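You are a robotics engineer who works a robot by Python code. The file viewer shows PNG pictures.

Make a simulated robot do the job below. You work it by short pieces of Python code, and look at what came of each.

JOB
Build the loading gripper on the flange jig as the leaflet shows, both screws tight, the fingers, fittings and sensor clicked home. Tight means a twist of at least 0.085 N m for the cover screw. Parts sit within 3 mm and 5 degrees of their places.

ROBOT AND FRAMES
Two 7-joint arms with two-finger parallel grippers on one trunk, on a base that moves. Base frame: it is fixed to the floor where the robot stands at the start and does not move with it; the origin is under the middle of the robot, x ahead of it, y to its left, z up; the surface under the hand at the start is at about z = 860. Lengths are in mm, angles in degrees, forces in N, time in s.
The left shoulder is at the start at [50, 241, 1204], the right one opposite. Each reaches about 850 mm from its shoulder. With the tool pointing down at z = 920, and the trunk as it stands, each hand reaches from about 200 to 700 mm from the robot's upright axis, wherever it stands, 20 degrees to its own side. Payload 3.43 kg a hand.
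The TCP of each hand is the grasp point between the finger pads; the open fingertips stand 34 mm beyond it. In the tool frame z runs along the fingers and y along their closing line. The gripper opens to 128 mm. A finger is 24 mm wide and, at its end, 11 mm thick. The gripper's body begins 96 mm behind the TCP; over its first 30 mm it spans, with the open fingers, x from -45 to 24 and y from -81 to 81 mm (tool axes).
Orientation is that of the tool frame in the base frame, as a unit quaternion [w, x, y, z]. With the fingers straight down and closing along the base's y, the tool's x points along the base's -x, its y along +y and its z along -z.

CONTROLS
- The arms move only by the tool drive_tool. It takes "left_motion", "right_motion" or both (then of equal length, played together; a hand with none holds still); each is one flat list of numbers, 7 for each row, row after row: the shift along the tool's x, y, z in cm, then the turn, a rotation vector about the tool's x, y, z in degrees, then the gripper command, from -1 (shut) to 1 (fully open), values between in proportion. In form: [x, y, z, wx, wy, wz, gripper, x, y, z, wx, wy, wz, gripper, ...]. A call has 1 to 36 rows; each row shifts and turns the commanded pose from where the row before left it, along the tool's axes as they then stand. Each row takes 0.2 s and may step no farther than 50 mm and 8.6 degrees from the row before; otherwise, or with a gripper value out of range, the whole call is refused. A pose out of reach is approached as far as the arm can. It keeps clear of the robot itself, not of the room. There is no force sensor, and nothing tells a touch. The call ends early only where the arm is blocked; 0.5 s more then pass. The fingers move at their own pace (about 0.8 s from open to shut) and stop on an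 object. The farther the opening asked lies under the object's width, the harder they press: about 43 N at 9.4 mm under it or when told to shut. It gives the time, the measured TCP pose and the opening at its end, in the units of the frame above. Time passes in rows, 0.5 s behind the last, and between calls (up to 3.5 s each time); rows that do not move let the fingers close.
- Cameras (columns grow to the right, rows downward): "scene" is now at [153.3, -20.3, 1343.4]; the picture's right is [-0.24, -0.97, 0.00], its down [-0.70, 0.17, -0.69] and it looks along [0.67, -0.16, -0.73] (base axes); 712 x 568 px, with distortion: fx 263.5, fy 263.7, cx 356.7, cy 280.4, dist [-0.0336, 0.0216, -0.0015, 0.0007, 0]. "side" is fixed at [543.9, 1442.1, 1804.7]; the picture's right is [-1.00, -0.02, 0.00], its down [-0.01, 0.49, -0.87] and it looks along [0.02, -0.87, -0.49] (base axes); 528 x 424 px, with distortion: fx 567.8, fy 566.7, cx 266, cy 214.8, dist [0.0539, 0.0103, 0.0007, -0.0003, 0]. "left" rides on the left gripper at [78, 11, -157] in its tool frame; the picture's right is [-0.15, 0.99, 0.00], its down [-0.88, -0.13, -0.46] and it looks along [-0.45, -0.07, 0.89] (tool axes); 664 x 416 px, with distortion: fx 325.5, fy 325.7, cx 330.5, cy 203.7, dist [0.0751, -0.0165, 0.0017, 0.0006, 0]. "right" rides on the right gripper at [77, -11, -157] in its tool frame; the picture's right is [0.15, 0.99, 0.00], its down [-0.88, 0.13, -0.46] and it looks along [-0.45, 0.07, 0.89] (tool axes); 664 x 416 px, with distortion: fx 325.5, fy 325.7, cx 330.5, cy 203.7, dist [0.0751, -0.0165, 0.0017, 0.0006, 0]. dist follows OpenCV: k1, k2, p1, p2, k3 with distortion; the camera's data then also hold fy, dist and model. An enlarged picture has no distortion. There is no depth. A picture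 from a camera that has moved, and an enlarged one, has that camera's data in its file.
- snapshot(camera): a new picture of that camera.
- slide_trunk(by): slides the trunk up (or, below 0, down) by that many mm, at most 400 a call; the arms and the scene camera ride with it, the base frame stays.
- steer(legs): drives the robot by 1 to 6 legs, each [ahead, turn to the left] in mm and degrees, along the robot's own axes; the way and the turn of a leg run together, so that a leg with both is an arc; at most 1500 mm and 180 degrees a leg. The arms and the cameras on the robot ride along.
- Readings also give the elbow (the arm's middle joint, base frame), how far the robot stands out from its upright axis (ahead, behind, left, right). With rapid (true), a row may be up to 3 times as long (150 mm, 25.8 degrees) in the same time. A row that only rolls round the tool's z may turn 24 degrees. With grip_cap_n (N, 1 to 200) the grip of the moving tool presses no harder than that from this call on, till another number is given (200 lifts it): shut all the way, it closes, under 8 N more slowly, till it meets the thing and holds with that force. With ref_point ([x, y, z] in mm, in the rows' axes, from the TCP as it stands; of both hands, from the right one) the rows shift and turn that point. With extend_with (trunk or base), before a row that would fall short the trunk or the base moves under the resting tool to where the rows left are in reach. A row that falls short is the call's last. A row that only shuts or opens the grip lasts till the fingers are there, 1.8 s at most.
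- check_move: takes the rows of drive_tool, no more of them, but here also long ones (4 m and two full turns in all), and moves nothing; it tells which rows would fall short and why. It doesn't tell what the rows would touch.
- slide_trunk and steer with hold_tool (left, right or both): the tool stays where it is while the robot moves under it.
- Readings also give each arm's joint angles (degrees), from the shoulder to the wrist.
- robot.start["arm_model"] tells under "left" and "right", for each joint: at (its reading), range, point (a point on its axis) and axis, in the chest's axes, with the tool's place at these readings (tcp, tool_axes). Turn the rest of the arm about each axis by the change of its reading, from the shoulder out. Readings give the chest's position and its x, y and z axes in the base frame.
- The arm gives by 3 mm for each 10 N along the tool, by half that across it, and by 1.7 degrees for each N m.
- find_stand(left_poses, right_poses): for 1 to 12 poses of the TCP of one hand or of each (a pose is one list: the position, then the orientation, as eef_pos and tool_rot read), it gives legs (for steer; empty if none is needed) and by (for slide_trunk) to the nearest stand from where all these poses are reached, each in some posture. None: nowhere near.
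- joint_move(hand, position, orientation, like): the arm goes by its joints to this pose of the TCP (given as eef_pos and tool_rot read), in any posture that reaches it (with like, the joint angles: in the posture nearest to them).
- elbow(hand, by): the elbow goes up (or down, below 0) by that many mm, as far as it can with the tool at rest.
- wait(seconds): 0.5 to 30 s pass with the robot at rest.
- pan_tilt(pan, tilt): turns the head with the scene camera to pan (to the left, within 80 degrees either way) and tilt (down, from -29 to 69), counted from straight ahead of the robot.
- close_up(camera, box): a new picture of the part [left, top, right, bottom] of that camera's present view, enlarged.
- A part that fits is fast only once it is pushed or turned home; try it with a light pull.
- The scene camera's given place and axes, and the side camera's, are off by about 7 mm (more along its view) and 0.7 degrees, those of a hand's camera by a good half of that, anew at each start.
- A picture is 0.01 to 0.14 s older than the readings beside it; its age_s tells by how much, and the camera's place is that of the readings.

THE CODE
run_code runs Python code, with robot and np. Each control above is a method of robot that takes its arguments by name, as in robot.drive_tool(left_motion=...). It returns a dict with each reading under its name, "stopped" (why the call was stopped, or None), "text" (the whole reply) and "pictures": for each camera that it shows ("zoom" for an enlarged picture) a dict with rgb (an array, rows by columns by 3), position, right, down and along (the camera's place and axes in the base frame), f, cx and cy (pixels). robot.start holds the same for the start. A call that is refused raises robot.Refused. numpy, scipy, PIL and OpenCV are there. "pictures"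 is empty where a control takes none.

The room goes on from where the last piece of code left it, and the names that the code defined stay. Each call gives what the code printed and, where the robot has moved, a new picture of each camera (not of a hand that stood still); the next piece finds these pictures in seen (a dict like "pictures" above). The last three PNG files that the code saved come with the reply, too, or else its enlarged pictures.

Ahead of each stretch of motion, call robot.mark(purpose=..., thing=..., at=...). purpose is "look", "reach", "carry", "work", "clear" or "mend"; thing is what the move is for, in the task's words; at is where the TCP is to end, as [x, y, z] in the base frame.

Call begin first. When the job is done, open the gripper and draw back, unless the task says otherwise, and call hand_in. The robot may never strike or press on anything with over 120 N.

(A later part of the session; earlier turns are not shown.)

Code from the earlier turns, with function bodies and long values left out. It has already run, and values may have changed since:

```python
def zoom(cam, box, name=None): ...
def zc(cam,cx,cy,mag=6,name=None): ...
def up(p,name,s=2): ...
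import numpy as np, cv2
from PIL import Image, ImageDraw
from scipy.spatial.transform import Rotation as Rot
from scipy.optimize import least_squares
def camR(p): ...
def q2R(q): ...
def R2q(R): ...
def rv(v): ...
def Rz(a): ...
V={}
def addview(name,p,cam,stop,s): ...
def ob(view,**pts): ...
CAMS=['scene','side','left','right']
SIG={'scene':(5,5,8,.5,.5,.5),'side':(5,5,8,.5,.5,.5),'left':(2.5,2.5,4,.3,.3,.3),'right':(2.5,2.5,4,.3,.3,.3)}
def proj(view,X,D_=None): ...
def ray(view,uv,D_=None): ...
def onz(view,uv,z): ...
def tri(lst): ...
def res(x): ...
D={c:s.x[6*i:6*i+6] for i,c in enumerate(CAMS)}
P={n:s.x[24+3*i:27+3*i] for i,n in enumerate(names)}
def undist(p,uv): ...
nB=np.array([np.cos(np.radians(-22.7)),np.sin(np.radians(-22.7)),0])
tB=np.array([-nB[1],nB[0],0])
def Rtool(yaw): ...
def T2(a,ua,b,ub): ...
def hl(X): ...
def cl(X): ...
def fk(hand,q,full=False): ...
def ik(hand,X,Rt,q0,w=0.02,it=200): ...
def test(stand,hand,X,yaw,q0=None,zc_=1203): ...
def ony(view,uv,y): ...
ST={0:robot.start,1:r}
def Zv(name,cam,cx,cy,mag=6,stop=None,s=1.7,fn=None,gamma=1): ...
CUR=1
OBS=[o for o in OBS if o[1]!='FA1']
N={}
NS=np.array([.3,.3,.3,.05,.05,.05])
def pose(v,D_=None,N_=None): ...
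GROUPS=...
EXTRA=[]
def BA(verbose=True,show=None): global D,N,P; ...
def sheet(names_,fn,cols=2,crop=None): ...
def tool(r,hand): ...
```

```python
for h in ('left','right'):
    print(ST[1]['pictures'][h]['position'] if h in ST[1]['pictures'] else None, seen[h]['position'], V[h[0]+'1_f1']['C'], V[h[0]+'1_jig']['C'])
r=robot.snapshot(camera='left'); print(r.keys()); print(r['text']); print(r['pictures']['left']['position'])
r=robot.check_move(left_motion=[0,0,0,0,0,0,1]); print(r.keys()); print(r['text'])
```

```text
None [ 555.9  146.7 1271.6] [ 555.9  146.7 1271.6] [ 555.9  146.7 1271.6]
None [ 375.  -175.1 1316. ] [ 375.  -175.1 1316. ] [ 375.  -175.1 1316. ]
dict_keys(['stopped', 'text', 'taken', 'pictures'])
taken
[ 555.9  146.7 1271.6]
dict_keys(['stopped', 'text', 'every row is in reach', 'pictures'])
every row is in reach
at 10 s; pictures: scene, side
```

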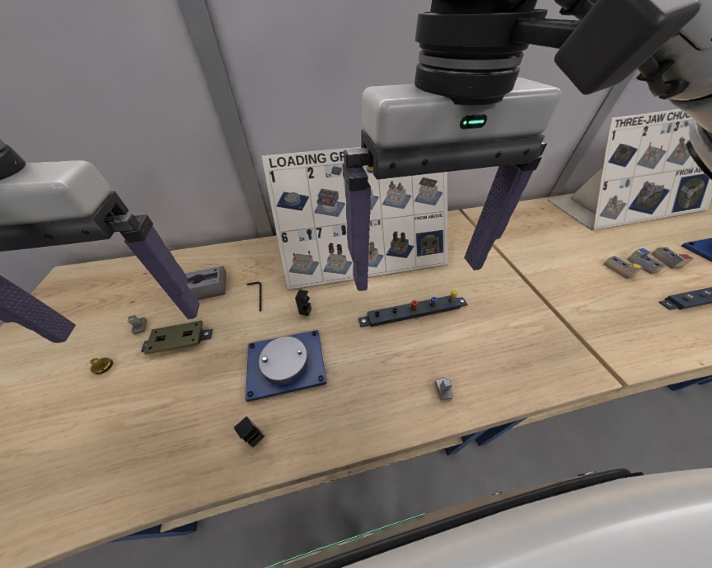

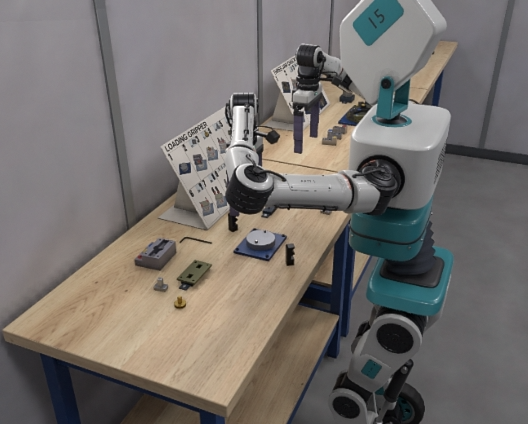

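```python
def Tn(hand):
    sg=1 if hand=='left' else -1
    az=np.radians(8.42)*sg; pt=np.radians(27.12)
    right=np.array([-np.sin(az),np.cos(az),0]); al=np.array([-np.sin(pt)*np.cos(az),-np.sin(pt)*np.sin(az),np.cos(pt)])
    return np.array([77.6,11.45*sg,-156.8]),np.array([right,np.cross(al,right),al]).T
TN={h:Tn(h) for h in ('left','right')}
for h in ('left','right'):
    for k,v in ((0,h[0]+('_fin' if h=='left' else '_jig')),(1,h[0]+'1_jig')):
        X,R=tool(ST[k],h); print(h,k,R.T@(V[v]['C']-X)-TN[h][0],np.degrees(Rot.from_matrix(R.T@V[v]['R']@TN[h][1].T).as_rotvec()))
print(V['s_jig']['C'],V['s1_jig']['C'])
FOB=[]  # fingertip corner observations: view, hand, sx, sy, uv
def fob(view,hand,sx,sy,uv): FOB.append((view,hand,sx,sy,np.array(uv,float)))
fob('l1_f1','left',1,-1,(346,53));fob('l1_f1','left',-1,-1,(406,249));fob('l1_f2','left',1,1,(295,73));fob('l1_f2','left',-1,1,(294,285))
fob('r1_f1','right',1,-1,(350,69));fob('r1_f1','right',-1,-1,(352,298));fob('r1_f2','right',1,1,(341,70));fob('r1_f2','right',-1,1,(274,277))
fob('s_jig','right',1,1,(1040,449));fob('s_rack','right',1,-1,(860,121));fob('s1_lc','right',1,1,(1107,890));fob('s1_rack','right',1,1,(215,100));fob('s1_cov','left',1,-1,(813,440));fob('d_rack','right',-1,-1,(951,541))
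FP=np.array([12,1.,34.])
TL={}  # tool pose corrections (hand,stop)
CN={}  # scene camera corrections per stop
SCENE_ALIAS={}  # stop -> earlier stop with the same true scene pose
def toolpose(h,k):
    X,R=tool(ST[k],h); d=TL.get((h,k),np.zeros(6)); return X+d[:3],rv(d[3:])@R
def pose(v,D_=None,N_=None):
    c=v['cam']; d=D[c]
    if c in TN:
        X,R=toolpose(c,v['stop']); C=X+R@TN[c][0]; R=R@TN[c][1]
    else:
        C,R=v['C'],v['R']
        if c=='scene': d=d+CN.get(v['stop'],0)
    return C+R@d[:3],R@rv(d[3:])
SR=np.array([.5,.5,.5,.1,.1,.1]); SC=np.array([.8,.8,.8,.1,.1,.1])
def BA(verbose=True,show=None,thr=3.5):
    global D,P,FP
    nm=sorted({o[1] for o in OBS})
    nm=[n for n in nm if len({(V[o[0]]['cam'],V[o[0]]['stop']) for o in OBS if o[1]==n})>1]
    O=[o for o in OBS if o[1] in nm]
    for n in nm:
        if n not in P: P[n]=tri([(o[0],o[2]) for o in O if o[1]==n])
    vs=[V[o[0]] for o in O]+[V[o[0]] for o in FOB]
    tk=sorted({(v['cam'],v['stop']) for v in vs if v['cam'] in TN}|{(o[1],V[o[0]]['stop']) for o in FOB})
    sk=sorted({v['stop'] for v in vs if v['cam']=='scene'})
    TX=np.array([tool(ST[k],h)[0] for h,k in tk]); TR=np.array([tool(ST[k],h)[1] for h,k in tk])
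    given={(v['cam'],v['stop']):v for v in vs if v['cam'] in TN}; gi=[tk.index(k) for k in given]
    GC=np.array([v['C'] for v in given.values()]); GR=np.array([v['R'] for v in given.values()])
    tn0=np.array([TN[h][0] for h,k in tk]); tn1=np.array([TN[h][1] for h,k in tk])
    ci=np.array([CAMS.index(v['cam']) for v in vs]); ish=ci>=2
    ti=np.array([tk.index((v['cam'],v['stop'])) for v in vs if v['cam'] in TN])
    si=np.array([sk.index(v['stop']) if v['cam']=='scene' else len(sk) for v in vs])
    pi=np.array([nm.index(o[1]) for o in O]); fi=np.array([tk.index((o[1],V[o[0]]['stop'])) for o in FOB])
    fs=np.array([[o[2],o[3],1] for o in FOB]); fw=np.array([[0,ST[V[o[0]]['stop']][o[1]+'_grip_width']/2,0] for o in FOB])
    C0=np.array([v['C'] for v in vs]); R0=np.array([v['R'] for v in vs]); f=np.array([v['p']['f'] for v in vs]); c=np.array([[v['p']['cx'],v['p']['cy']] for v in vs]); ss=np.array([v['s'] for v in vs]); UV=np.array([o[2] for o in O]+[o[4] for o in FOB])
    sig=np.array([1.5]*len(O)+[3.]*len(FOB))
    nt=len(tk); ns=len(sk); sg=np.array([SIG[c_] for c_ in CAMS])
    def un(x): return x[:24].reshape(4,6),x[24:27],x[27:27+6*nt].reshape(nt,6),x[27+6*nt:27+6*(nt+ns)].reshape(ns,6),x[27+6*(nt+ns):].reshape(-1,3)
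    def pr(x):
        d,fp,t,n,p=un(x)
        X=TX+t[:,:3]; R=Rot.from_rotvec(np.radians(t[:,3:])).as_matrix()@TR
        Cc=X+np.einsum('nij,nj->ni',R,tn0); Rc=R@tn1
        C=C0.copy(); Rr=R0.copy(); C[ish]=Cc[ti]; Rr[ish]=Rc[ti]
        dd=d[ci]+np.vstack([n,np.zeros(6)])[si]
        W=np.vstack([p[pi],X[fi]+np.einsum('nij,nj->ni',R[fi],(fp+fw)*fs)])
        Y=np.einsum('nij,ni->nj',Rr,W-C)-dd[:,:3]
        Y=Rot.from_rotvec(np.radians(dd[:,3:])).apply(Y,inverse=True)
        g=np.hstack([Cc[gi]-GC,np.degrees(Rot.from_matrix(Rc[gi]@GR.transpose(0,2,1)).as_rotvec())])
        return (Y[:,:2]/Y[:,2:]*f[:,None]+c+.5)*ss[:,None]-.5-UV,g
    def res(x):
        d,fp,t,n,p=un(x); e,g=pr(x)
        r=[(e/sig[:,None]).ravel(),(d/sg).ravel(),(n/SC).ravel(),(t/SR).ravel(),(g/SC).ravel(),(fp-[12,1,34])/[.6,1,.3]]
        for g in GROUPS:
            g=[a for a in g if a in nm]
            if len(g)>1:
                z=p[[nm.index(a) for a in g],2]; r.append((z-z.mean())/.2)
        Pd=dict(zip(nm,p))
        for e in EXTRA: r.append(np.atleast_1d(e(Pd)).ravel())
        return np.concatenate(r)
    x0=np.concatenate([D[c_] for c_ in CAMS]+[FP]+[TL.get(k,np.zeros(6)) for k in tk]+[CN.get(k,np.zeros(6)) for k in sk]+[P[n] for n in nm])
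    s=least_squares(res,x0,x_scale='jac',max_nfev=8)
    s=least_squares(res,s.x,loss='soft_l1',f_scale=2,x_scale='jac',max_nfev=15)
    d,FP,t,n,p=un(s.x); D=dict(zip(CAMS,d)); TL.update(dict(zip(tk,t))); CN.update(dict(zip(sk,n))); P.update(dict(zip(nm,p)))
    sd=np.sqrt(np.diag(np.linalg.pinv(s.jac.T@s.jac))); sdd,sf,_,_,sdp=un(sd)
    e,g=pr(s.x)
    if verbose:
        for c_,q in zip(CAMS,sdd): print(c_,D[c_],'sd',q)
        print('rms',np.sqrt((e[:len(O)]**2).mean()),'FP',FP,sf)
        last=max(k for h,k in tk)
        for k in tk:
            if k[1]>=last-2: print(k,TL[k],g[list(given).index(k)] if k in given else '')
        for o,q in zip(O+FOB,e):
            if abs(q).max()>thr: print('  big',o[:-1],q)
        for a in (show or []): print(a,P[a],sdp[nm.index(a)])
BA(show=['J1','J2','J3','J4','PB','PS','H1','H2','H3','H4','H3b','H4b','PT','JAt','JBt','S1','FY'])
```

```text
left 0 [ 0.18 -0.41 -1.12] [-0.09 -0.04  0.09]
left 1 [-0.42  1.04  1.3 ] [0.16 0.01 0.07]
right 0 [-0.12  0.31  0.48] [0.01 0.04 0.02]
right 1 [ 1.24 -0.03  1.2 ] [-0.11 -0.04 -0.08]
[ 153.3  -20.3 1343.4] [ 318.4  -11.9 1343.4]
scene [-11.29  22.3  -15.22   3.87   1.04  -0.08] sd [4.01 2.01 2.98 0.32 0.33 0.28]
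side [ -11.78 -129.88 -151.82   -3.27    0.42   -1.14] sd [ 5.88 11.84 12.65  0.3   0.18  0.19]
left [ -4.19 -11.09 -18.17  -2.78   0.25   0.52] sd [1.21 1.35 2.32 0.3  0.22 0.11]
right [ 9.39 -5.34 -5.76 -2.34 -1.89  0.5 ] sd [1.08 1.18 2.16 0.24 0.2  0.15]
rms 6.562932883623534 FP [12.97  4.84 32.35] [0.2  0.54 1.43]
('left', 0) [-1.06 -0.93 -0.47  0.01  0.21 -0.1 ] [-0.29 -0.42 -1.3  -0.08  0.25 -0.01]
('left', 1) [ 0.13 -0.14 10.75 -0.12 -0.34 -0.09] [-1.53 -0.52 11.55  0.02 -0.41 -0.02]
('right', 0) [-0.7   1.59 -1.95  0.11  0.3   0.05] [ 0.01  0.91 -1.09  0.13  0.26  0.07]
('right', 1) [-0.64  0.25  3.95  0.32 -0.15 -0.04] [ 0.14 -1.01  5.06  0.23 -0.07 -0.12]
  big ('s_jig', 'J1') [-1.57 -4.94]
  big ('s_jig', 'J2') [ 3.6  -0.35]
  big ('s_jig', 'J3') [ -2.7  -11.22]
  big ('s_jig', 'J4') [ 1.6 -6.2]
  big ('s_jig', 'PB') [ 1.11 -9.6 ]
  big ('s_jig', 'PS') [ 0.98 -7.09]
  big ('s_jig', 'C1') [-3.65 -5.74]
  big ('s_jig', 'C3') [ -2.05 -13.57]
  big ('s_jig', 'FB1') [ 0.36 11.03]
  big ('s_jig', 'FB2') [-3.21 11.92]
  big ('d_jig', 'J3') [-18.38   6.59]
  big ('d_jig', 'J4') [-24.64  17.38]
  big ('d_jig', 'PB') [-0.21 10.53]
  big ('d_jig', 'PS') [-2.04 14.88]
  big ('d_jig', 'C1') [ 3.08 -7.22]
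  big ('d_jig', 'C3') [-21.5    0.05]
  big ('d_jig', 'C4') [-19.09  14.46]
  big ('d_jig', 'FB2') [-6.14  0.95]
  big ('d_jig', 'RL') [-2.58 -5.56]
  big ('r_jig', 'J2') [-5.53  3.81]
  big ('r_jig', 'C3') [ 1.63 -6.39]
  big ('r_jig', 'C4') [-0.15 -9.88]
  big ('r_jig', 'FB2') [-5.17 -1.51]
  big ('l_fin', 'J4') [1.73 5.3 ]
  big ('l_fin', 'J3') [-4.15 -0.78]
  big ('l_fin', 'C3') [-7.9  -2.21]
  big ('s_body', 'H2') [-1.05 11.96]
  big ('s_body', 'H4') [4.13 5.78]
  big ('s_body', 'HS2') [1.8  8.73]
  big ('s_body', 'HP4') [4.55 1.92]
  big ('s_body', 'CV3') [-1.09 -4.8 ]
  big ('s_body', 'J1') [-1.47 -5.29]
  big ('d_body', 'H1') [-0.76 -4.51]
  big ('d_body', 'H3b') [  5.43 -25.87]
  big ('d_body', 'H4b') [  0.36 -25.72]
  big ('d_body', 'CV1') [ 5.59 -0.52]
  big ('d_body', 'CV3') [ 5.29 -0.12]
  big ('d_body', 'CV4') [-1.48  7.88]
  big ('d_body', 'CVn1') [-0.27  7.28]
  big ('d_body', 'CVn3') [4.77 2.32]
  big ('d_body', 'CVn4') [7.86 0.82]
  big ('d_body', 'KE') [ -1.64 -11.12]
  big ('d_body', 'KS') [ -0.42 -32.6 ]
  big ('d_body', 'JAt') [11.33  5.21]
  big ('s_rack', 'JBt') [  8.47 -29.25]
  big ('d_rack', 'FR') [ 4.94 -0.71]
  big ('d_rack', 'FBl') [ 4.98 -2.39]
  big ('d_rack', 'FY') [ 4.47 -0.56]
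  big ('d_rack', 'RL') [-1.58 -5.16]
  big ('d_rack', 'JBt') [-13.43   1.76]
  big ('d_rack', 'PS') [-2.04 14.28]
  big ('r_jaw', 'JBt') [22.65 -0.26]
  big ('l1_jig', 'J4') [-1.93 -3.93]
  big ('l1_jig', 'J3') [-16.07   3.39]
  big ('l1_jig', 'J2') [ 8.49 -6.1 ]
  big ('l1_jig', 'PB') [-10.16   0.94]
  big ('l1_jig', 'PS') [-3.73 -7.51]
  big ('l1_cov', 'CVn1') [-0.43  3.76]
  big ('l1_cov', 'CVn3') [-11.3    8.98]
  big ('l1_cov', 'CVn4') [-6.68  5.94]
  big ('l1_cov', 'CV1') [-7.36  4.38]
  big ('l1_cov', 'CV4') [-3.16  3.81]
  big ('l1_cov', 'H4') [13.87 -2.98]
  big ('l1_cov', 'H4b') [ 8.92 -0.76]
  big ('l1_cov', 'HS3') [4.95 0.32]
  big ('l1_cov', 'HP4') [15.72 -2.37]
  big ('l1_cov', 'KS') [18.34 -3.08]
  big ('s1_jig', 'J2') [3.65 1.63]
  big ('s1_jig', 'J4') [5.87 0.18]
  big ('s1_jig', 'PB') [ 1.64 -5.09]
  big ('r1_jig', 'J4') [  4.88 -13.49]
  big ('r1_jig', 'J3') [ 12.53 -15.88]
  big ('r1_jig', 'PB') [ 9.71 -7.14]
  big ('s1_cov', 'CV1') [-5.79  0.51]
  big ('s1_cov', 'CVn4') [-4.24  0.15]
  big ('s1_cov', 'CVn3') [-3.62 -0.92]
  big ('s1_cov', 'HS2') [-1.53  4.27]
  big ('s1_cov', 'PT') [ 1.4  -7.72]
  big ('s1_rack', 'RL') [1.01 4.25]
  big ('s1_rack', 'JBt') [38.05  0.12]
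  big ('r1_cov', 'CV1') [-0.03  4.12]
  big ('r1_cov', 'JAt') [-7.56  8.49]
  big ('d_pis', 'PT') [ 3.7  13.12]
  big ('l1_f1', 'left', 1, -1) [19.35  0.13]
  big ('l1_f1', 'left', -1, -1) [24.93 -1.01]
  big ('l1_f2', 'left', 1, 1) [ 0.21 -3.54]
  big ('r1_f1', 'right', 1, -1) [-11.02  18.66]
  big ('r1_f1', 'right', -1, -1) [-1.91 18.05]
  big ('r1_f2', 'right', 1, 1) [-18.32  -6.4 ]
  big ('r1_f2', 'right', -1, 1) [-17.07  -1.11]
  big ('s_rack', 'right', 1, -1) [-1.8  17.89]
  big ('s1_lc', 'right', 1, 1) [-40.35   1.81]
  big ('s1_rack', 'right', 1, 1) [-34.17   1.03]
  big ('s1_cov', 'left', 1, -1) [ 42.46 -14.02]
  big ('d_rack', 'right', -1, -1) [  27.43 -593.87]
J1 [665.7   -1.63 894.33] [1.65 0.94 2.69]
J2 [ 614.92 -117.95  895.69] [1.5  0.95 2.72]
J3 [571.94  37.   894.72] [1.38 0.92 2.7 ]
J4 [522.22 -77.8  894.83] [1.26 0.84 2.69]
PB [604.55 -10.19 920.37] [1.39 0.85 2.67]
PS [578.61 -68.08 920.58] [1.33 0.83 2.67]
H1 [961.95  78.35 915.76] [3.65 1.48 2.87]
H2 [925.97 -18.85 915.83] [3.38 1.41 2.87]
H3 [903.31  95.58 915.72] [3.22 1.31 2.86]
H4 [868.63  -1.84 916.09] [2.98 1.3  2.86]
H3b [901.72  94.9  876.64] [3.26 1.42 2.87]
H4b [867.17  -2.74 877.14] [2.97 1.35 2.85]
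PT [815.13 254.45 896.93] [2.74 1.58 2.73]
JAt [881.74 183.76 907.75] [3.21 1.47 2.89]
JBt [ 366.14 -232.56  938.  ] [1.2  1.58 3.48]
S1 [ 568.52 -248.15  910.61] [1.45 1.27 2.86]
FY [ 496.79 -408.75  934.94] [1.65 2.4  3.17]
at 10 s; pictures: none, as the robot has not moved
```

```python
FOB[-1]=('d_rack','left',-1,-1,FOB[-1][4])
D={c:np.zeros(6) for c in CAMS}; TL.clear(); CN.clear(); FP=np.array([12,1.,34.]); P={}
BA(show=['J1','J2','J3','J4','PB','PS','H1','H2','H3','H4','H3b','H4b','PT','JAt','JBt','S1','FY'])
```

```text
scene [-1.88  2.46 -1.52  0.02 -0.31  0.  ] sd [0.8  0.86 0.92 0.12 0.1  0.09]
side [ 1.91  3.17  7.3  -0.24  0.1   0.4 ] sd [2.49 2.38 3.92 0.08 0.09 0.08]
left [-2.94 -0.84  0.5   0.41  0.3   0.05] sd [0.52 0.52 0.6  0.13 0.12 0.08]
right [ 0.85  2.17 10.24  0.11 -0.03 -0.07] sd [0.41 0.44 0.63 0.1  0.1  0.08]
rms 0.7228444897475729 FP [11.77  0.93 33.95] [0.11 0.16 0.3 ]
('left', 0) [ 0.02 -0.    0.22  0.05  0.01 -0.01] [ 0.22  0.29 -0.88 -0.05  0.05  0.08]
('left', 1) [ 0.31  0.05 -0.54 -0.06  0.01 -0.06] [-0.4  -0.53  0.73  0.08 -0.06  0.02]
('right', 0) [-0.2  -0.25 -0.04 -0.01 -0.01 -0.01] [-0.34 -0.53  0.43  0.01 -0.05  0.01]
('right', 1) [-0.17  0.61 -0.11  0.05 -0.02  0.03] [ 0.92 -0.01  1.09 -0.04  0.06 -0.05]
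J1 [658.64   6.4  872.85] [0.76 0.52 0.86]
J2 [ 610.48 -109.94  872.91] [0.71 0.51 0.87]
J3 [568.4   44.04 872.87] [0.62 0.47 0.84]
J4 [519.98 -72.27 872.85] [0.59 0.45 0.85]
PB [601.81  -3.47 896.91] [0.63 0.46 0.81]
PS [577.27 -62.43 896.82] [0.62 0.46 0.82]
H1 [925.91  86.01 900.97] [1.38 0.88 1.03]
H2 [894.01  -8.4  901.02] [1.32 0.84 1.03]
H3 [873.13 103.66 901.  ] [1.26 0.78 1.02]
H4 [841.34   9.55 901.  ] [1.17 0.71 1.02]
H3b [873.47 103.8  859.78] [1.28 0.82 1.02]
H4b [841.54   9.65 859.76] [1.2  0.73 1.03]
PT [792.23 259.86 887.61] [1.1  0.89 0.96]
JAt [854.76 189.6  895.27] [1.2  0.85 0.99]
JBt [ 374.53 -240.83  895.18] [0.55 0.63 0.97]
S1 [ 567.51 -242.25  883.72] [0.74 0.67 1.  ]
FY [ 499.92 -405.73  904.14] [0.84 1.19 1.23]
at 10 s; pictures: none, as the robot has not moved
```

```python
def yawof(R): return np.degrees(np.arctan2(-R[1,0],-R[0,0]))
def g2c(w): return float(np.clip(w/64-1,-1,1))
CMD={}
for h in ('left','right'):
    X,R=toolpose(h,1); CMD[h]=dict(X=X.copy(),R=R.copy(),yaw=yawof(R),w=128.)
print(CMD)
def plan(h,wps,vmax=42,wmax=8.2,blend=35,acc=14,vend=3,start=None):
    """wps: list of (x,y,z,yaw,opening[,vmax of that leg]); returns states, one a row"""
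    c=start or CMD[h]
    Q=[np.array([*c['X'],c['yaw'],c['w']])]+[np.array(w[:5],float) for w in wps]
    vs=[(w[5] if len(w)>5 else vmax) for w in wps]
    def L(a,b): return max(np.linalg.norm((b-a)[:3]),abs(b[3]-a[3])*vmax/wmax,1e-6)
    pts=[Q[0]];vl=[]
    def seg(a,b,v):
        n=max(2,int(L(a,b)/.5))
        for t in np.linspace(0,1,n+1)[1:]: pts.append(a+(b-a)*t); vl.append(v)
    cur=Q[0]
    for i in range(1,len(Q)):
        if i<len(Q)-1:
            l0=np.linalg.norm((Q[i]-Q[i-1])[:3])+1e-6; l1=np.linalg.norm((Q[i+1]-Q[i])[:3])+1e-6; bl=min(blend,.45*l0,.45*l1)
            a=Q[i]+(Q[i-1]-Q[i])*bl/l0; b=Q[i]+(Q[i+1]-Q[i])*bl/l1
            seg(cur,a,vs[i-1])
            for t in np.linspace(0,1,61)[1:]: pts.append((1-t)**2*a+2*t*(1-t)*Q[i]+t*t*b); vl.append(min(vs[i-1]*(1-t)+vs[i]*t,max(25,min(vs[i-1],vs[i]))) )
            cur=b
        else: seg(cur,Q[i],vs[i-1])
    pts=np.array(pts); d=np.diff(pts,axis=0); ds=np.maximum(np.maximum(np.linalg.norm(d[:,:3],axis=1),abs(d[:,3])*vmax/wmax),1e-7)
    v=np.array(vl,float); v[0]=min(v[0],vend*2); v[-1]=min(v[-1],vend)
    for i in range(1,len(v)): v[i]=min(v[i],np.sqrt(v[i-1]**2+2*acc*ds[i]))
    for i in range(len(v)-2,-1,-1): v[i]=min(v[i],np.sqrt(v[i+1]**2+2*acc*ds[i]))
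    T=np.concatenate([[0],np.cumsum(ds/v)]); n=max(1,int(np.ceil(T[-1]-1e-6)))
    tt=np.linspace(0,T[-1],n+1)[1:]
    return np.array([np.interp(tt,T,pts[:,k]) for k in range(5)]).T
def rows(h,states,start=None):
    c=start or CMD[h]; X=c['X'].copy(); R=c['R'].copy(); out=[]
    tilt0=Rot.from_matrix(R@Rtool(c['yaw']).T).as_rotvec(); tilt1=np.radians(c.get('tilt',np.zeros(3)))
    for i,s in enumerate(states):
        k=min(1,(i+1)/min(len(states),4)); Rn=Rot.from_rotvec(tilt0*(1-k)+tilt1*k).as_matrix()@Rtool(s[3])
        d=R.T@(s[:3]-X)/10; w=np.degrees(Rot.from_matrix(R.T@Rn).as_rotvec())
        out.append([*d,*w,g2c(s[4])]); X=s[:3].copy(); R=Rn
    return np.array(out),dict(c,X=X,R=R,yaw=float(states[-1][3]),w=float(states[-1][4]))
def report(r,hs):
    for h in hs:
        X,R=tool(r,h); e=np.degrees(Rot.from_matrix(R@CMD[h]['R'].T).as_rotvec())
        print(h,'t',r['time_s'],'pos',X,'minus cmd',X-CMD[h]['X'],'rot err',e,'grip',r[h+'_grip_width'],'q',r[h+'_joint angles'])
    print('chest',r['chest position'],'stopped',r['stopped'])
def go(left=None,right=None,**kw):
    global CUR
    S={h:np.array(s,float) for h,s in (('left',left),('right',right)) if s is not None}
    n=max(len(s) for s in S.values())
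    for h in S: S[h]=np.vstack([S[h]]+[S[h][-1:]]*(n-len(S[h])))
    RW={h:rows(h,S[h]) for h in S}
    for i in range(0,n,36):
        r=robot.drive_tool(**{h+'_motion':[float(x) for x in np.round(RW[h][0][i:i+36],5).ravel()] for h in S},**kw)
        if r['stopped']: break
    for h in S: CMD[h]=RW[h][1]
    CUR+=1; ST[CUR]=r
    if r['stopped']:
        print('STOPPED',r['text'])
    report(r,S); return r
def hold(h,w,n=1):
    c=CMD[h]; return np.array([[*c['X'],c['yaw'],w]]*n)
def chk(h,wps):
    c=CMD[h]; st=[np.array([*c['X'],c['yaw'],c['w']])]
    for w in wps:
        w=np.array(w[:5],float); n=int(abs(w[3]-st[-1][3])//60)+1; a=st[-1]
        for k in range(n): st.append(a+(w-a)*(k+1)/n)
    rw,_=rows(h,np.array(st[1:])); print(robot.check_move(**{h+'_motion':[float(x) for x in rw.ravel()]})['text'])
def frame(p1,p2,p3,p4):
    c=(P[p1]+P[p2]+P[p3]+P[p4])/4; a=P[p1]-P[p2]+P[p3]-P[p4]; b=P[p1]-P[p3]+P[p2]-P[p4]
    ya=np.degrees(np.arctan2(a[1],a[0]))-90; yb=np.degrees(np.arctan2(b[1],b[0])); wa=a@a; wb=b@b
    return c,(ya*wa+yb*wb)/(wa+wb)
Hc,Hy=frame('H1','H2','H3','H4'); Jc,Jy=frame('J1','J2','J3','J4'); Cc,Cy=frame('CV1','CV2','CV3','CV4'); print(Hc,Hy,Jc,Jy,Cc,Cy)
def U(a): return np.array([np.cos(np.radians(a)),np.sin(np.radians(a)),0])
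G=Hc+U(Hy)*3
chk('left',[(G[0],G[1],985,Hy,128),(G[0],G[1],913,Hy,128),(G[0],G[1],1000,Hy,128),(Jc[0],Jc[1],1000,Jy-180,128),(Jc[0],Jc[1],945,Jy-180,128)])
```

```text
{'left': {'X': array([ 622.91,  105.95, 1115.56]), 'R': array([[-0.93,  0.38, -0.  ],
       [ 0.38,  0.93, -0.  ],
       [-0.  , -0.  , -1.  ]]), 'yaw': np.float64(-22.315337920817143), 'w': 128.0}, 'right': {'X': array([ 452.03, -194.19, 1160.29]), 'R': array([[-0.92,  0.38,  0.  ],
       [ 0.38,  0.92,  0.  ],
       [ 0.  ,  0.  , -1.  ]]), 'yaw': np.float64(-22.57044397465496), 'w': 128.0}}
[883.6  47.7 901. ] -18.665740754622835 [589.38 -32.94 872.87] -22.575721162962463 [770.64 129.54 877.05] -22.532539332211204
every row is in reach
at 10 s; pictures: scene, side
```

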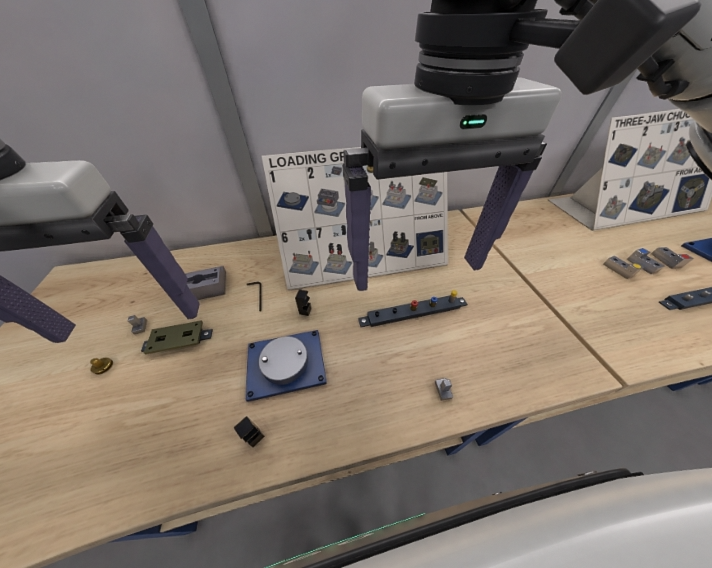

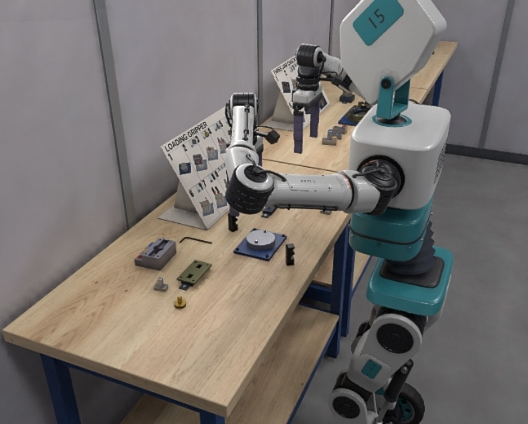

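```python
print('leaflet corner',onz('s1_lc',(298,890),860)@nB,onz('s1_lc',(298,890),860)@tB)
robot.mark(purpose="reach", thing="housing", at=[float(G[0]),float(G[1]),913])
s=plan('left',[(G[0]-4,G[1],985,Hy,128),(G[0],G[1],913,Hy,128,22)]); print(len(s))
r=go(left=s)
```

```text
leaflet corner 751.7527698899138 183.2309156698097
13
left t 13.1 pos [885.4  46.4 912.7] minus cmd [-1.04 -0.34 -0.3 ] rot err [0.04 0.23 0.14] grip 127.6 q [84.5, 9.8, -88.1, 18.3, 87.4, -85.3, 12.4]
chest [185.5, 65.5, 1203.0] stopped None
at 13 s; pictures: scene, left, side
```

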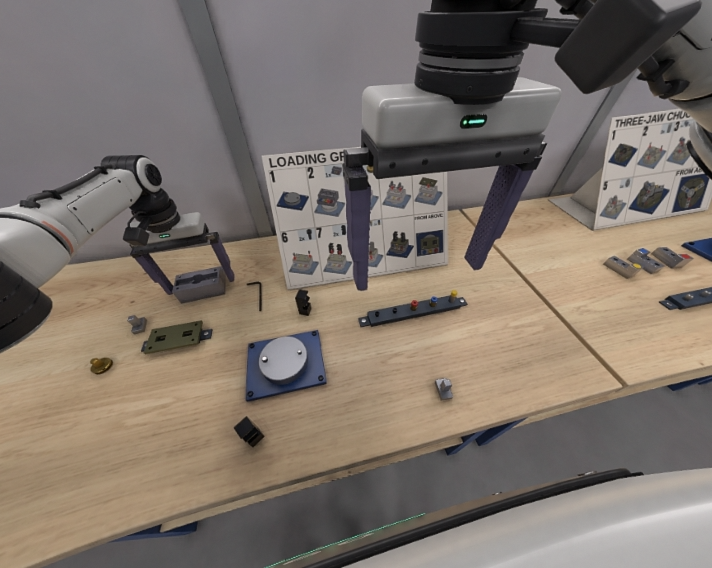

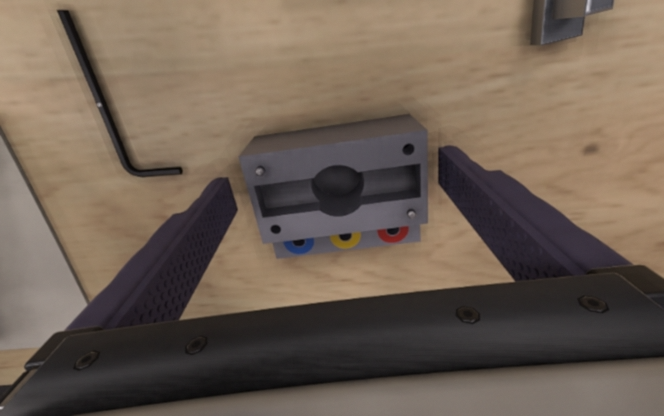

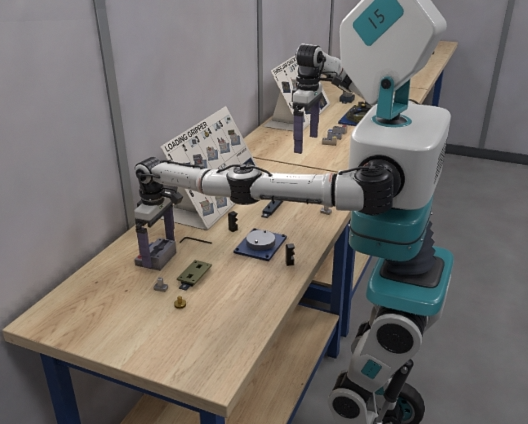

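```python
Zv('l2_h','left',335,187,2.8,fn='a.png')
Zv('s2_h','scene',200,275,6,fn='b.png')
Zv('d2_h','side',160,245,6,s=2,fn='c.png')
```

```text
at 13 s; pictures: a.png, b.png, c.png
```

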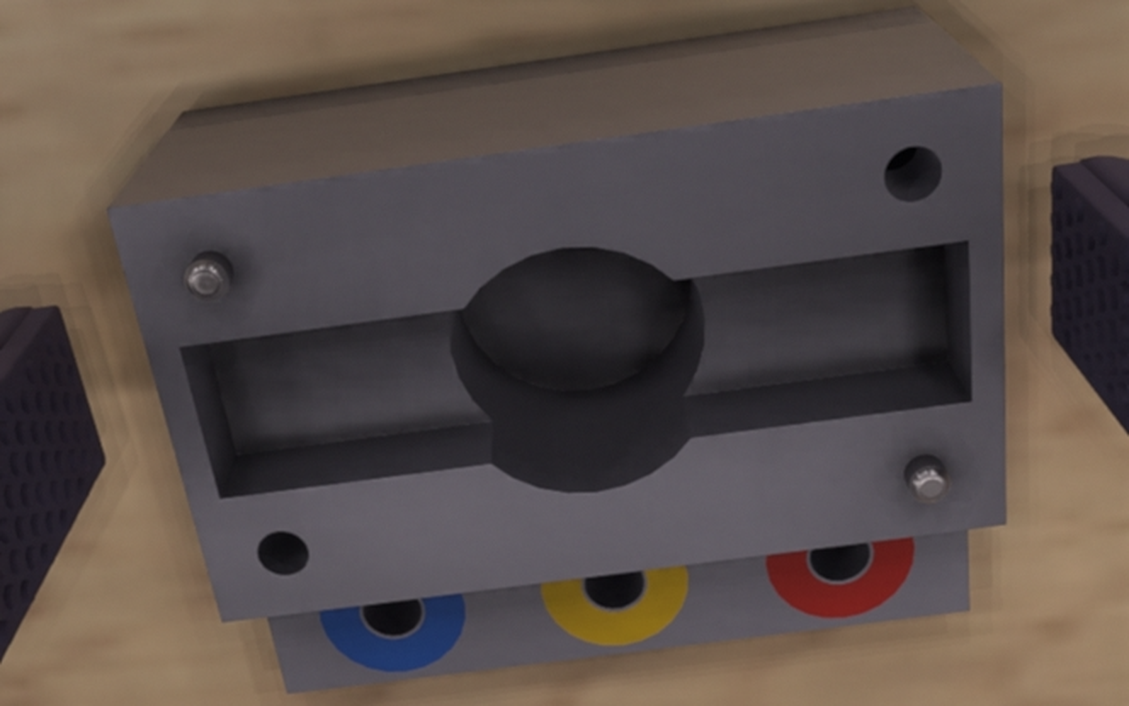

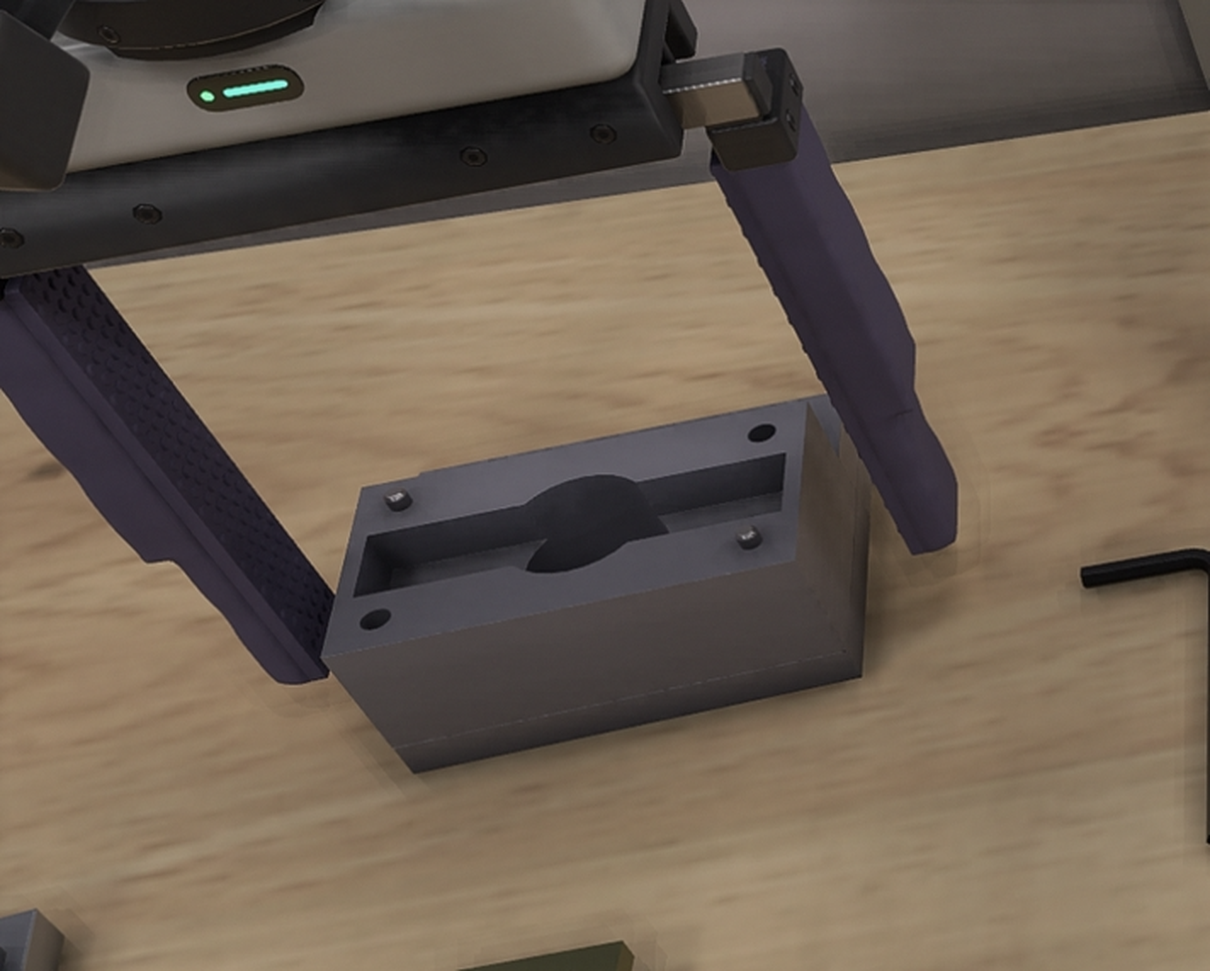

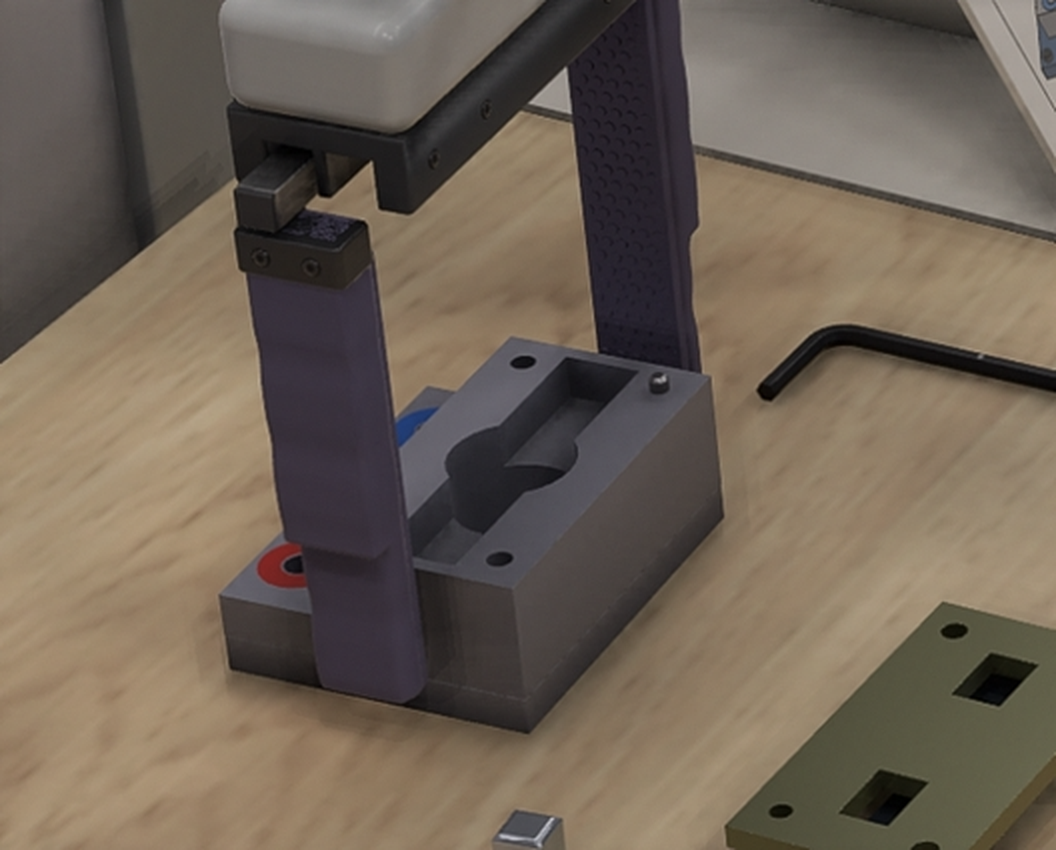

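```python
ob('l2_h',H4=(109,209),H3=(1001,82),H2=(223,621),H1=(1005,524),HS3=(913,173),HS2=(283,553),HP4=(205,282),HP1=(929,487),H4b=(184,112))
ob('s2_h',H1=(361,487),H2=(806,402),H3=(324,656),H4=(794,560),H3b=(414,773),H4b=(861,676),HS3=(375,619),HS2=(762,433),KS=(1084,577))
ob('d2_h',LG2=(428,387),LG1=(220,595)); ob('l2_h',LG2=(287,693),LG1=(969,610))
fob('s2_h','left',1,-1,(913,554)); fob('s2_h','left',1,1,(329,675))
print(V['s2_h']['C'],V['s1_jig']['C'])
BA(show=['H1','H2','H3','H4','H4b','HP4','HP1','LG1','LG2'])
Hc,Hy=frame('H1','H2','H3','H4'); X,R=toolpose('left',2); print('housing centre in tool',R.T@(Hc-X),Hy-yawof(R), 'tool-cmd',X-CMD['left']['X'])
zt=Hc[2]; z0=P['H4b'][2]
def hl(X): return np.array([(X-Hc)@U(Hy+90),(X-Hc)@U(Hy),X[2]-z0])
for u in [(181,347),(220,497),(968,241),(971,401),(578,247),(578,492),(463,311),(491,464),(674,280),(690,437),(913,173),(884,174),(942,172),(283,553)]: print(u,hl(onz('l2_h',u,zt)))
def below(view,uv,X):
    C,d=ray(view,uv); t=((X-C)[:2]@d[:2])/(d[:2]@d[:2]); return C+t*d
print('chan floor',hl(below('l2_h',(235,455),onz('l2_h',(220,497),zt))),hl(below('l2_h',(950,362),onz('l2_h',(971,401),zt))))
print('bore floor',hl(below('l2_h',(574,391),onz('l2_h',(578,492),zt))))
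zl=(P['LG1'][2]+P['LG2'][2])/2
for u in [(392,613),(615,585),(840,558),(361,615),(423,611),(615,609),(615,645),(541,592),(688,578)]: print('port',hl(onz('l2_h',u,zl)))
print(hl(P['HP4']),hl(P['HP1']),hl(onz('l2_h',(184,275),zt+1.5)),hl(onz('l2_h',(232,272),zt+1.5)))
```

```text
[ 318.4  -11.9 1343.2] [ 318.4  -11.9 1343.4]
scene [-1.51  2.39 -1.72  0.02 -0.38 -0.02] sd [0.74 0.79 0.89 0.09 0.09 0.08]
side [ 2.92  2.66  5.62 -0.27  0.06  0.38] sd [2.34 2.26 2.03 0.08 0.08 0.06]
left [-3.27 -0.85  0.45  0.41  0.39  0.02] sd [0.41 0.41 0.54 0.1  0.09 0.07]
right [ 0.69  2.08 10.3   0.08  0.02 -0.1 ] sd [0.38 0.4  0.6  0.09 0.09 0.07]
rms 0.7227066231137677 FP [11.76  0.92 33.96] [0.11 0.15 0.3 ]
('left', 0) [-0.01  0.01  0.21  0.04  0.01 -0.01] [ 0.2   0.32 -0.88 -0.05  0.05  0.08]
('left', 1) [ 0.31  0.32 -0.41 -0.05  0.01 -0.04] [-0.41 -0.31  0.88  0.1  -0.06  0.03]
('left', 2) [ 0.06 -0.9  -0.61  0.02 -0.05  0.02] [-0.41  0.64  1.14 -0.01  0.04 -0.02]
('right', 0) [-0.17 -0.26 -0.04 -0.01 -0.01 -0.  ] [-0.32 -0.54  0.43  0.   -0.05  0.02]
('right', 1) [-0.08  0.71 -0.11  0.05 -0.02  0.04] [ 1.01  0.06  1.08 -0.03  0.05 -0.04]
  big ('s1_cov', 'PT') [ 0.76 -3.51]
H1 [926.44  86.86 900.97] [0.59 0.52 0.72]
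H2 [894.49  -7.41 900.99] [0.54 0.51 0.72]
H3 [873.55 104.61 900.98] [0.51 0.49 0.71]
H4 [841.86  10.43 900.93] [0.47 0.45 0.7 ]
H4b [841.93  10.47 859.56] [0.5  0.47 0.71]
HP4 [853.4   16.56 904.07] [0.49 0.47 0.75]
HP1 [915.17  80.16 904.22] [0.59 0.51 0.79]
LG1 [951.22  78.49 880.8 ] [0.65 0.57 0.84]
LG2 [919.48 -16.32 880.42] [0.67 0.7  1.  ]
housing centre in tool [ 2.25  2.52 11.13] -0.15008569801165805 tool-cmd [-0.98 -1.24 -0.91]
(181, 347) [-45.78 -10.15  41.41]
(220, 497) [-45.95  10.1   41.41]
(968, 241) [ 45.9  -10.11  41.41]
(971, 401) [45.85 10.24 41.41]
(578, 247) [  1.89 -15.74  41.41]
(578, 492) [-2.29 15.75 41.41]
(463, 311) [-12.35  -9.89  41.41]
(491, 464) [-12.27  10.37  41.41]
(674, 280) [ 12.29 -10.2   41.41]
(690, 437) [12.1  10.2  41.41]
(913, 173) [ 39.98 -19.02  41.41]
(884, 174) [ 36.78 -19.37  41.41]
(942, 172) [ 43.19 -18.68  41.41]
(283, 553) [-40.02  19.06  41.41]
chan floor [-46.02  10.05  30.24] [46.03 10.15 30.18]
bore floor [-2.11 15.77 12.07]
port [-32.26  42.66  21.05]
port [-0.02 42.6  21.05]
port [31.94 42.75 21.05]
port [-36.72  42.35  21.05]
port [-27.8   42.97  21.05]
port [-0.51 46.62 21.05]
port [-1.26 52.77 21.05]
port [-10.6   42.24  21.05]
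port [10.38 42.94 21.05]
[-40.19 -18.82  44.51] [39.82 19.36 44.66] [-42.81 -19.36  42.91] [-37.34 -18.94  42.91]
at 13 s; pictures: none, as the robot has not moved
```

```python
c=CMD['left']; T=c['X']+c['R']@np.array([0,2.4,0])
robot.mark(purpose="reach", thing="housing", at=[float(x) for x in T])
r=go(left=[[*T,Hy-.1,114],[*T,Hy-.1,100],[*T,Hy-.1,0],[*T,Hy-.1,0]])
Zv('l3_h','left',335,187,2.8,fn='a.png')
```

```text
left t 14.4 pos [886.3  48.2 912.6] minus cmd [-0.91 -0.82 -0.4 ] rot err [ 0.15  0.21 -0.24] grip 99.8 q [84.6, 9.6, -88.0, 17.5, 87.3, -85.4, 11.5]
chest [185.5, 65.6, 1203.0] stopped None
at 14 s; pictures: scene, left, side, a.png
```

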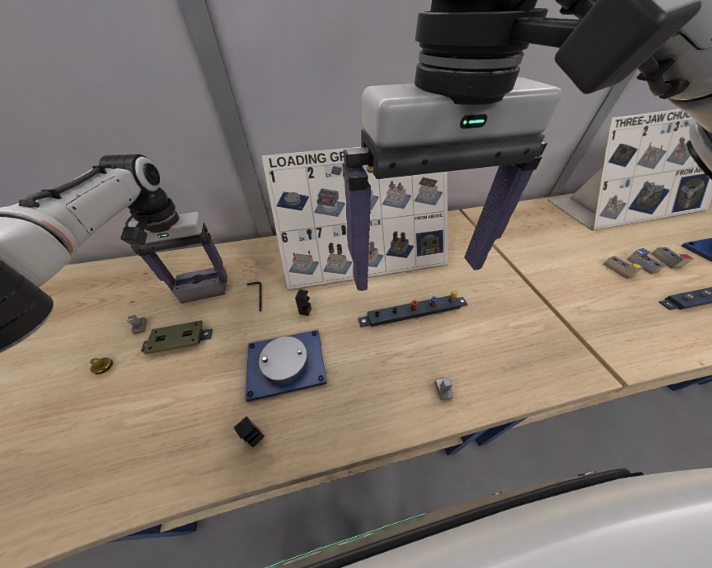

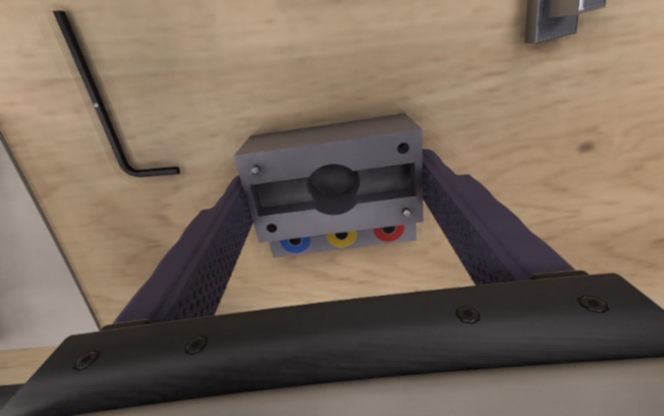

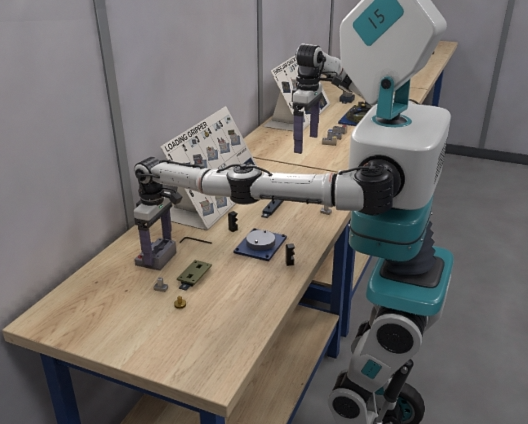

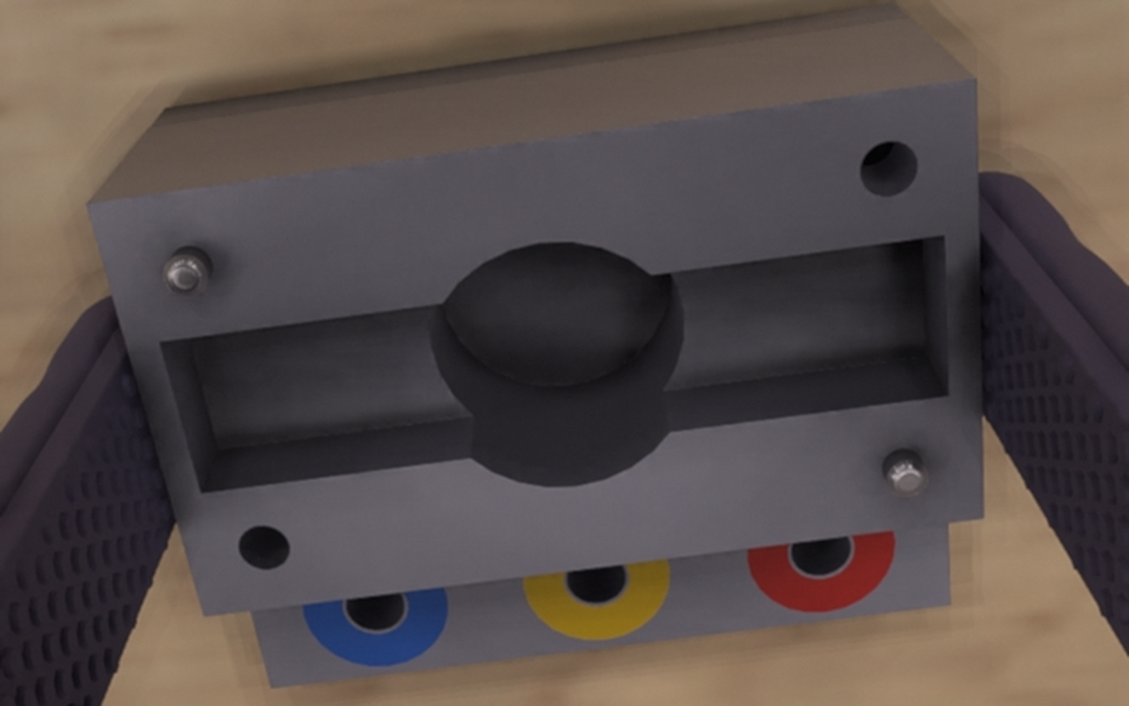

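```python
HM=dict(H1=(28,50,0),H2=(28,-50,0),H3=(-28,50,0),H4=(-28,-50,0),HS2=(19,-40,0),HS3=(-19,40,0),HP1=(19,40,3.3),HP4=(-19,-40,3.3),H3b=(-28,50,-41.4),H4b=(-28,-50,-41.4),
        LG1=(54.3,50,-20.4),LG2=(54.3,-50,-20.4),LG1b=(54.3,50,-41.4),LG2b=(54.3,-50,-41.4),PR=(42.5,32,-20.4),PY=(42.5,0,-20.4),PBl=(42.5,-32,-20.4))
HM={k:np.array(v,float)*[.9955,.9955,1] for k,v in HM.items()}
def fitpose(model,obs,X0,yaw0,flat=False,z=None,quiet=False):
    def pz(x):
        return (np.array([x[0],x[1],x[2] if z is None else z]), (np.eye(3) if flat else rv([x[3],x[4],0]))@Rz(x[5]))
    def f(x):
        X,R=pz(x); return np.concatenate([proj(v,X+R@np.array(model[n],float))-np.array(uv) for v,n,uv in obs]+[x[3:5]*.05,[(x[2]-X0[2])*.01,(x[5]-yaw0)*.005]])
    s=least_squares(f,[*X0,0,0,yaw0]); X,R=pz(s.x)
    if not quiet: print('fit',X,'tilt',s.x[3:5],'yaw %.2f'%s.x[5],'res',np.round(s.fun[:-4],1))
    return X,R,s.x[5]
def O_(view,**k): return [(view,n,uv) for n,uv in k.items()]
o=O_('l3_h',H4=(89,205),H3=(976,78),H2=(204,615),H1=(983,518),HS3=(889,168),HS2=(264,547),HP4=(186,277),HP1=(907,481),H4b=(166,108),LG2=(271,688),LG1=(950,604))
Xh,Rh,yh=fitpose(HM,o,Hc,Hy); X,R=toolpose('left',3); inh=R.T@(Xh-X); print(inh,yh-yawof(R))
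Jc,Jy=frame('J1','J2','J3','J4'); print(Jc,Jy)
yw=Jy-180-(yh-yawof(R)); T=Jc-Rtool(yw)@inh; T[2]=P['PB'][2]+8+41.4+inh[2]; print(T)
c=CMD['left']['X']
robot.mark(purpose="carry", thing="housing", at=[float(x) for x in T])
s=plan('left',[(c[0]-4,c[1]+2,985,Hy-2,0,25),(T[0],T[1],995,yw,0),(T[0],T[1],T[2],yw,0,18)]); print(len(s))
r=go(left=s)
```

```text
fit [883.6   49.26 900.65] tilt [-0.01  0.05] yaw -19.20 res [-1.9 -1.4  0.2  0.4  0.5  1.1  0.8  0.7 -0.9  2.   1.1 -0.1  0.9 -0.9 -0.1 -2.2 -1.2  0.2  1.5 -0.5 -0.5  0.9]
[ 2.84  0.11 11.96] -0.20435766416699508
[589.65 -32.51 872.66] -22.515066127519727
[587.05 -31.33 958.1 ]
30
left t 20.9 pos [586.2 -30.7 956.5] minus cmd [-0.85  0.63 -1.6 ] rot err [-0.18  0.27 -0.06] grip 0.1 q [88.7, 25.7, -90.5, 105.7, 88.8, -89.2, -99.8]
chest [184.0, 65.8, 1206.9] stopped None
at 21 s; pictures: scene, left, side
```

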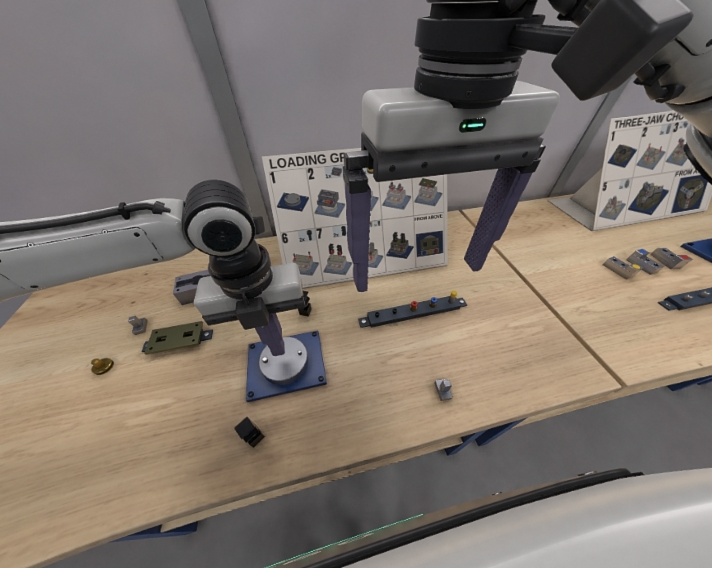

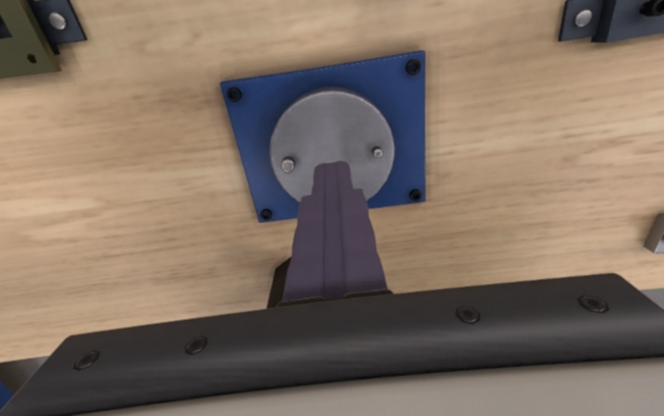

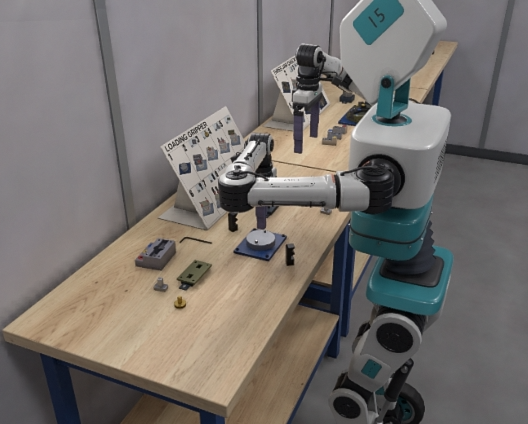

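```python
Zv('s4_h','scene',200,275,6,fn='b.png')
Zv('d4_h','side',160,245,6,s=2,fn='c.png')
Zv('l4_jig','left',325,138,2.3,fn='a.png')
print(np.round(s[:8],1)); print(r['text'])
```

```text
[[886.5  49.4 925.1 -19.1   0. ]
 [885.2  50.  948.4 -19.7   0. ]
 [880.4  49.6 971.  -22.5   0. ]
 [872.4  47.8 980.1 -27.3   0. ]
 [864.6  45.8 984.  -32.1   0. ]
 [856.7  43.6 985.7 -36.9   0. ]
 [848.5  41.4 986.2 -41.9   0. ]
 [836.9  38.1 986.6 -49.1   0. ]]
time_s: 20.9
left_eef_pos: [586.2, -30.7, 956.5]
left_tool_rot: [0.002, 0.981, -0.194, -0.002]
left_grip_width: 0.1
left_joint angles: [88.7, 25.7, -90.5, 105.7, 88.8, -89.2, -99.8]
left_elbow: [631.4, 267.9, 1197.2]
right_eef_pos: [452.1, -194.8, 1160.4]
right_tool_rot: [0.0, 0.196, 0.981, 0.0]
right_grip_width: 128.0
right_joint angles: [102.7, 35.8, -66.4, 113.6, -66.5, 113.1, -95.0]
right_elbow: [310.1, -425.7, 1271.5]
left joints allow a turn about the tool's z of: [70.0, -270.0]
trunk travel left (down, up): [-375.0, 26.0]
robot x, y, heading: [187.8, 64.4, -22.4]
stands out: [510.0, 280.0, 411.0, 475.0]
chest position: [184.0, 65.8, 1206.9]
chest axes: [[0.9239, -0.3825, 0.0], [0.3825, 0.9239, 0.0], [0.0, 0.0, 1.0]]
head pan, tilt: [-13.7, 46.5]
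at 21 s; pictures: b.png, c.png, a.png
```

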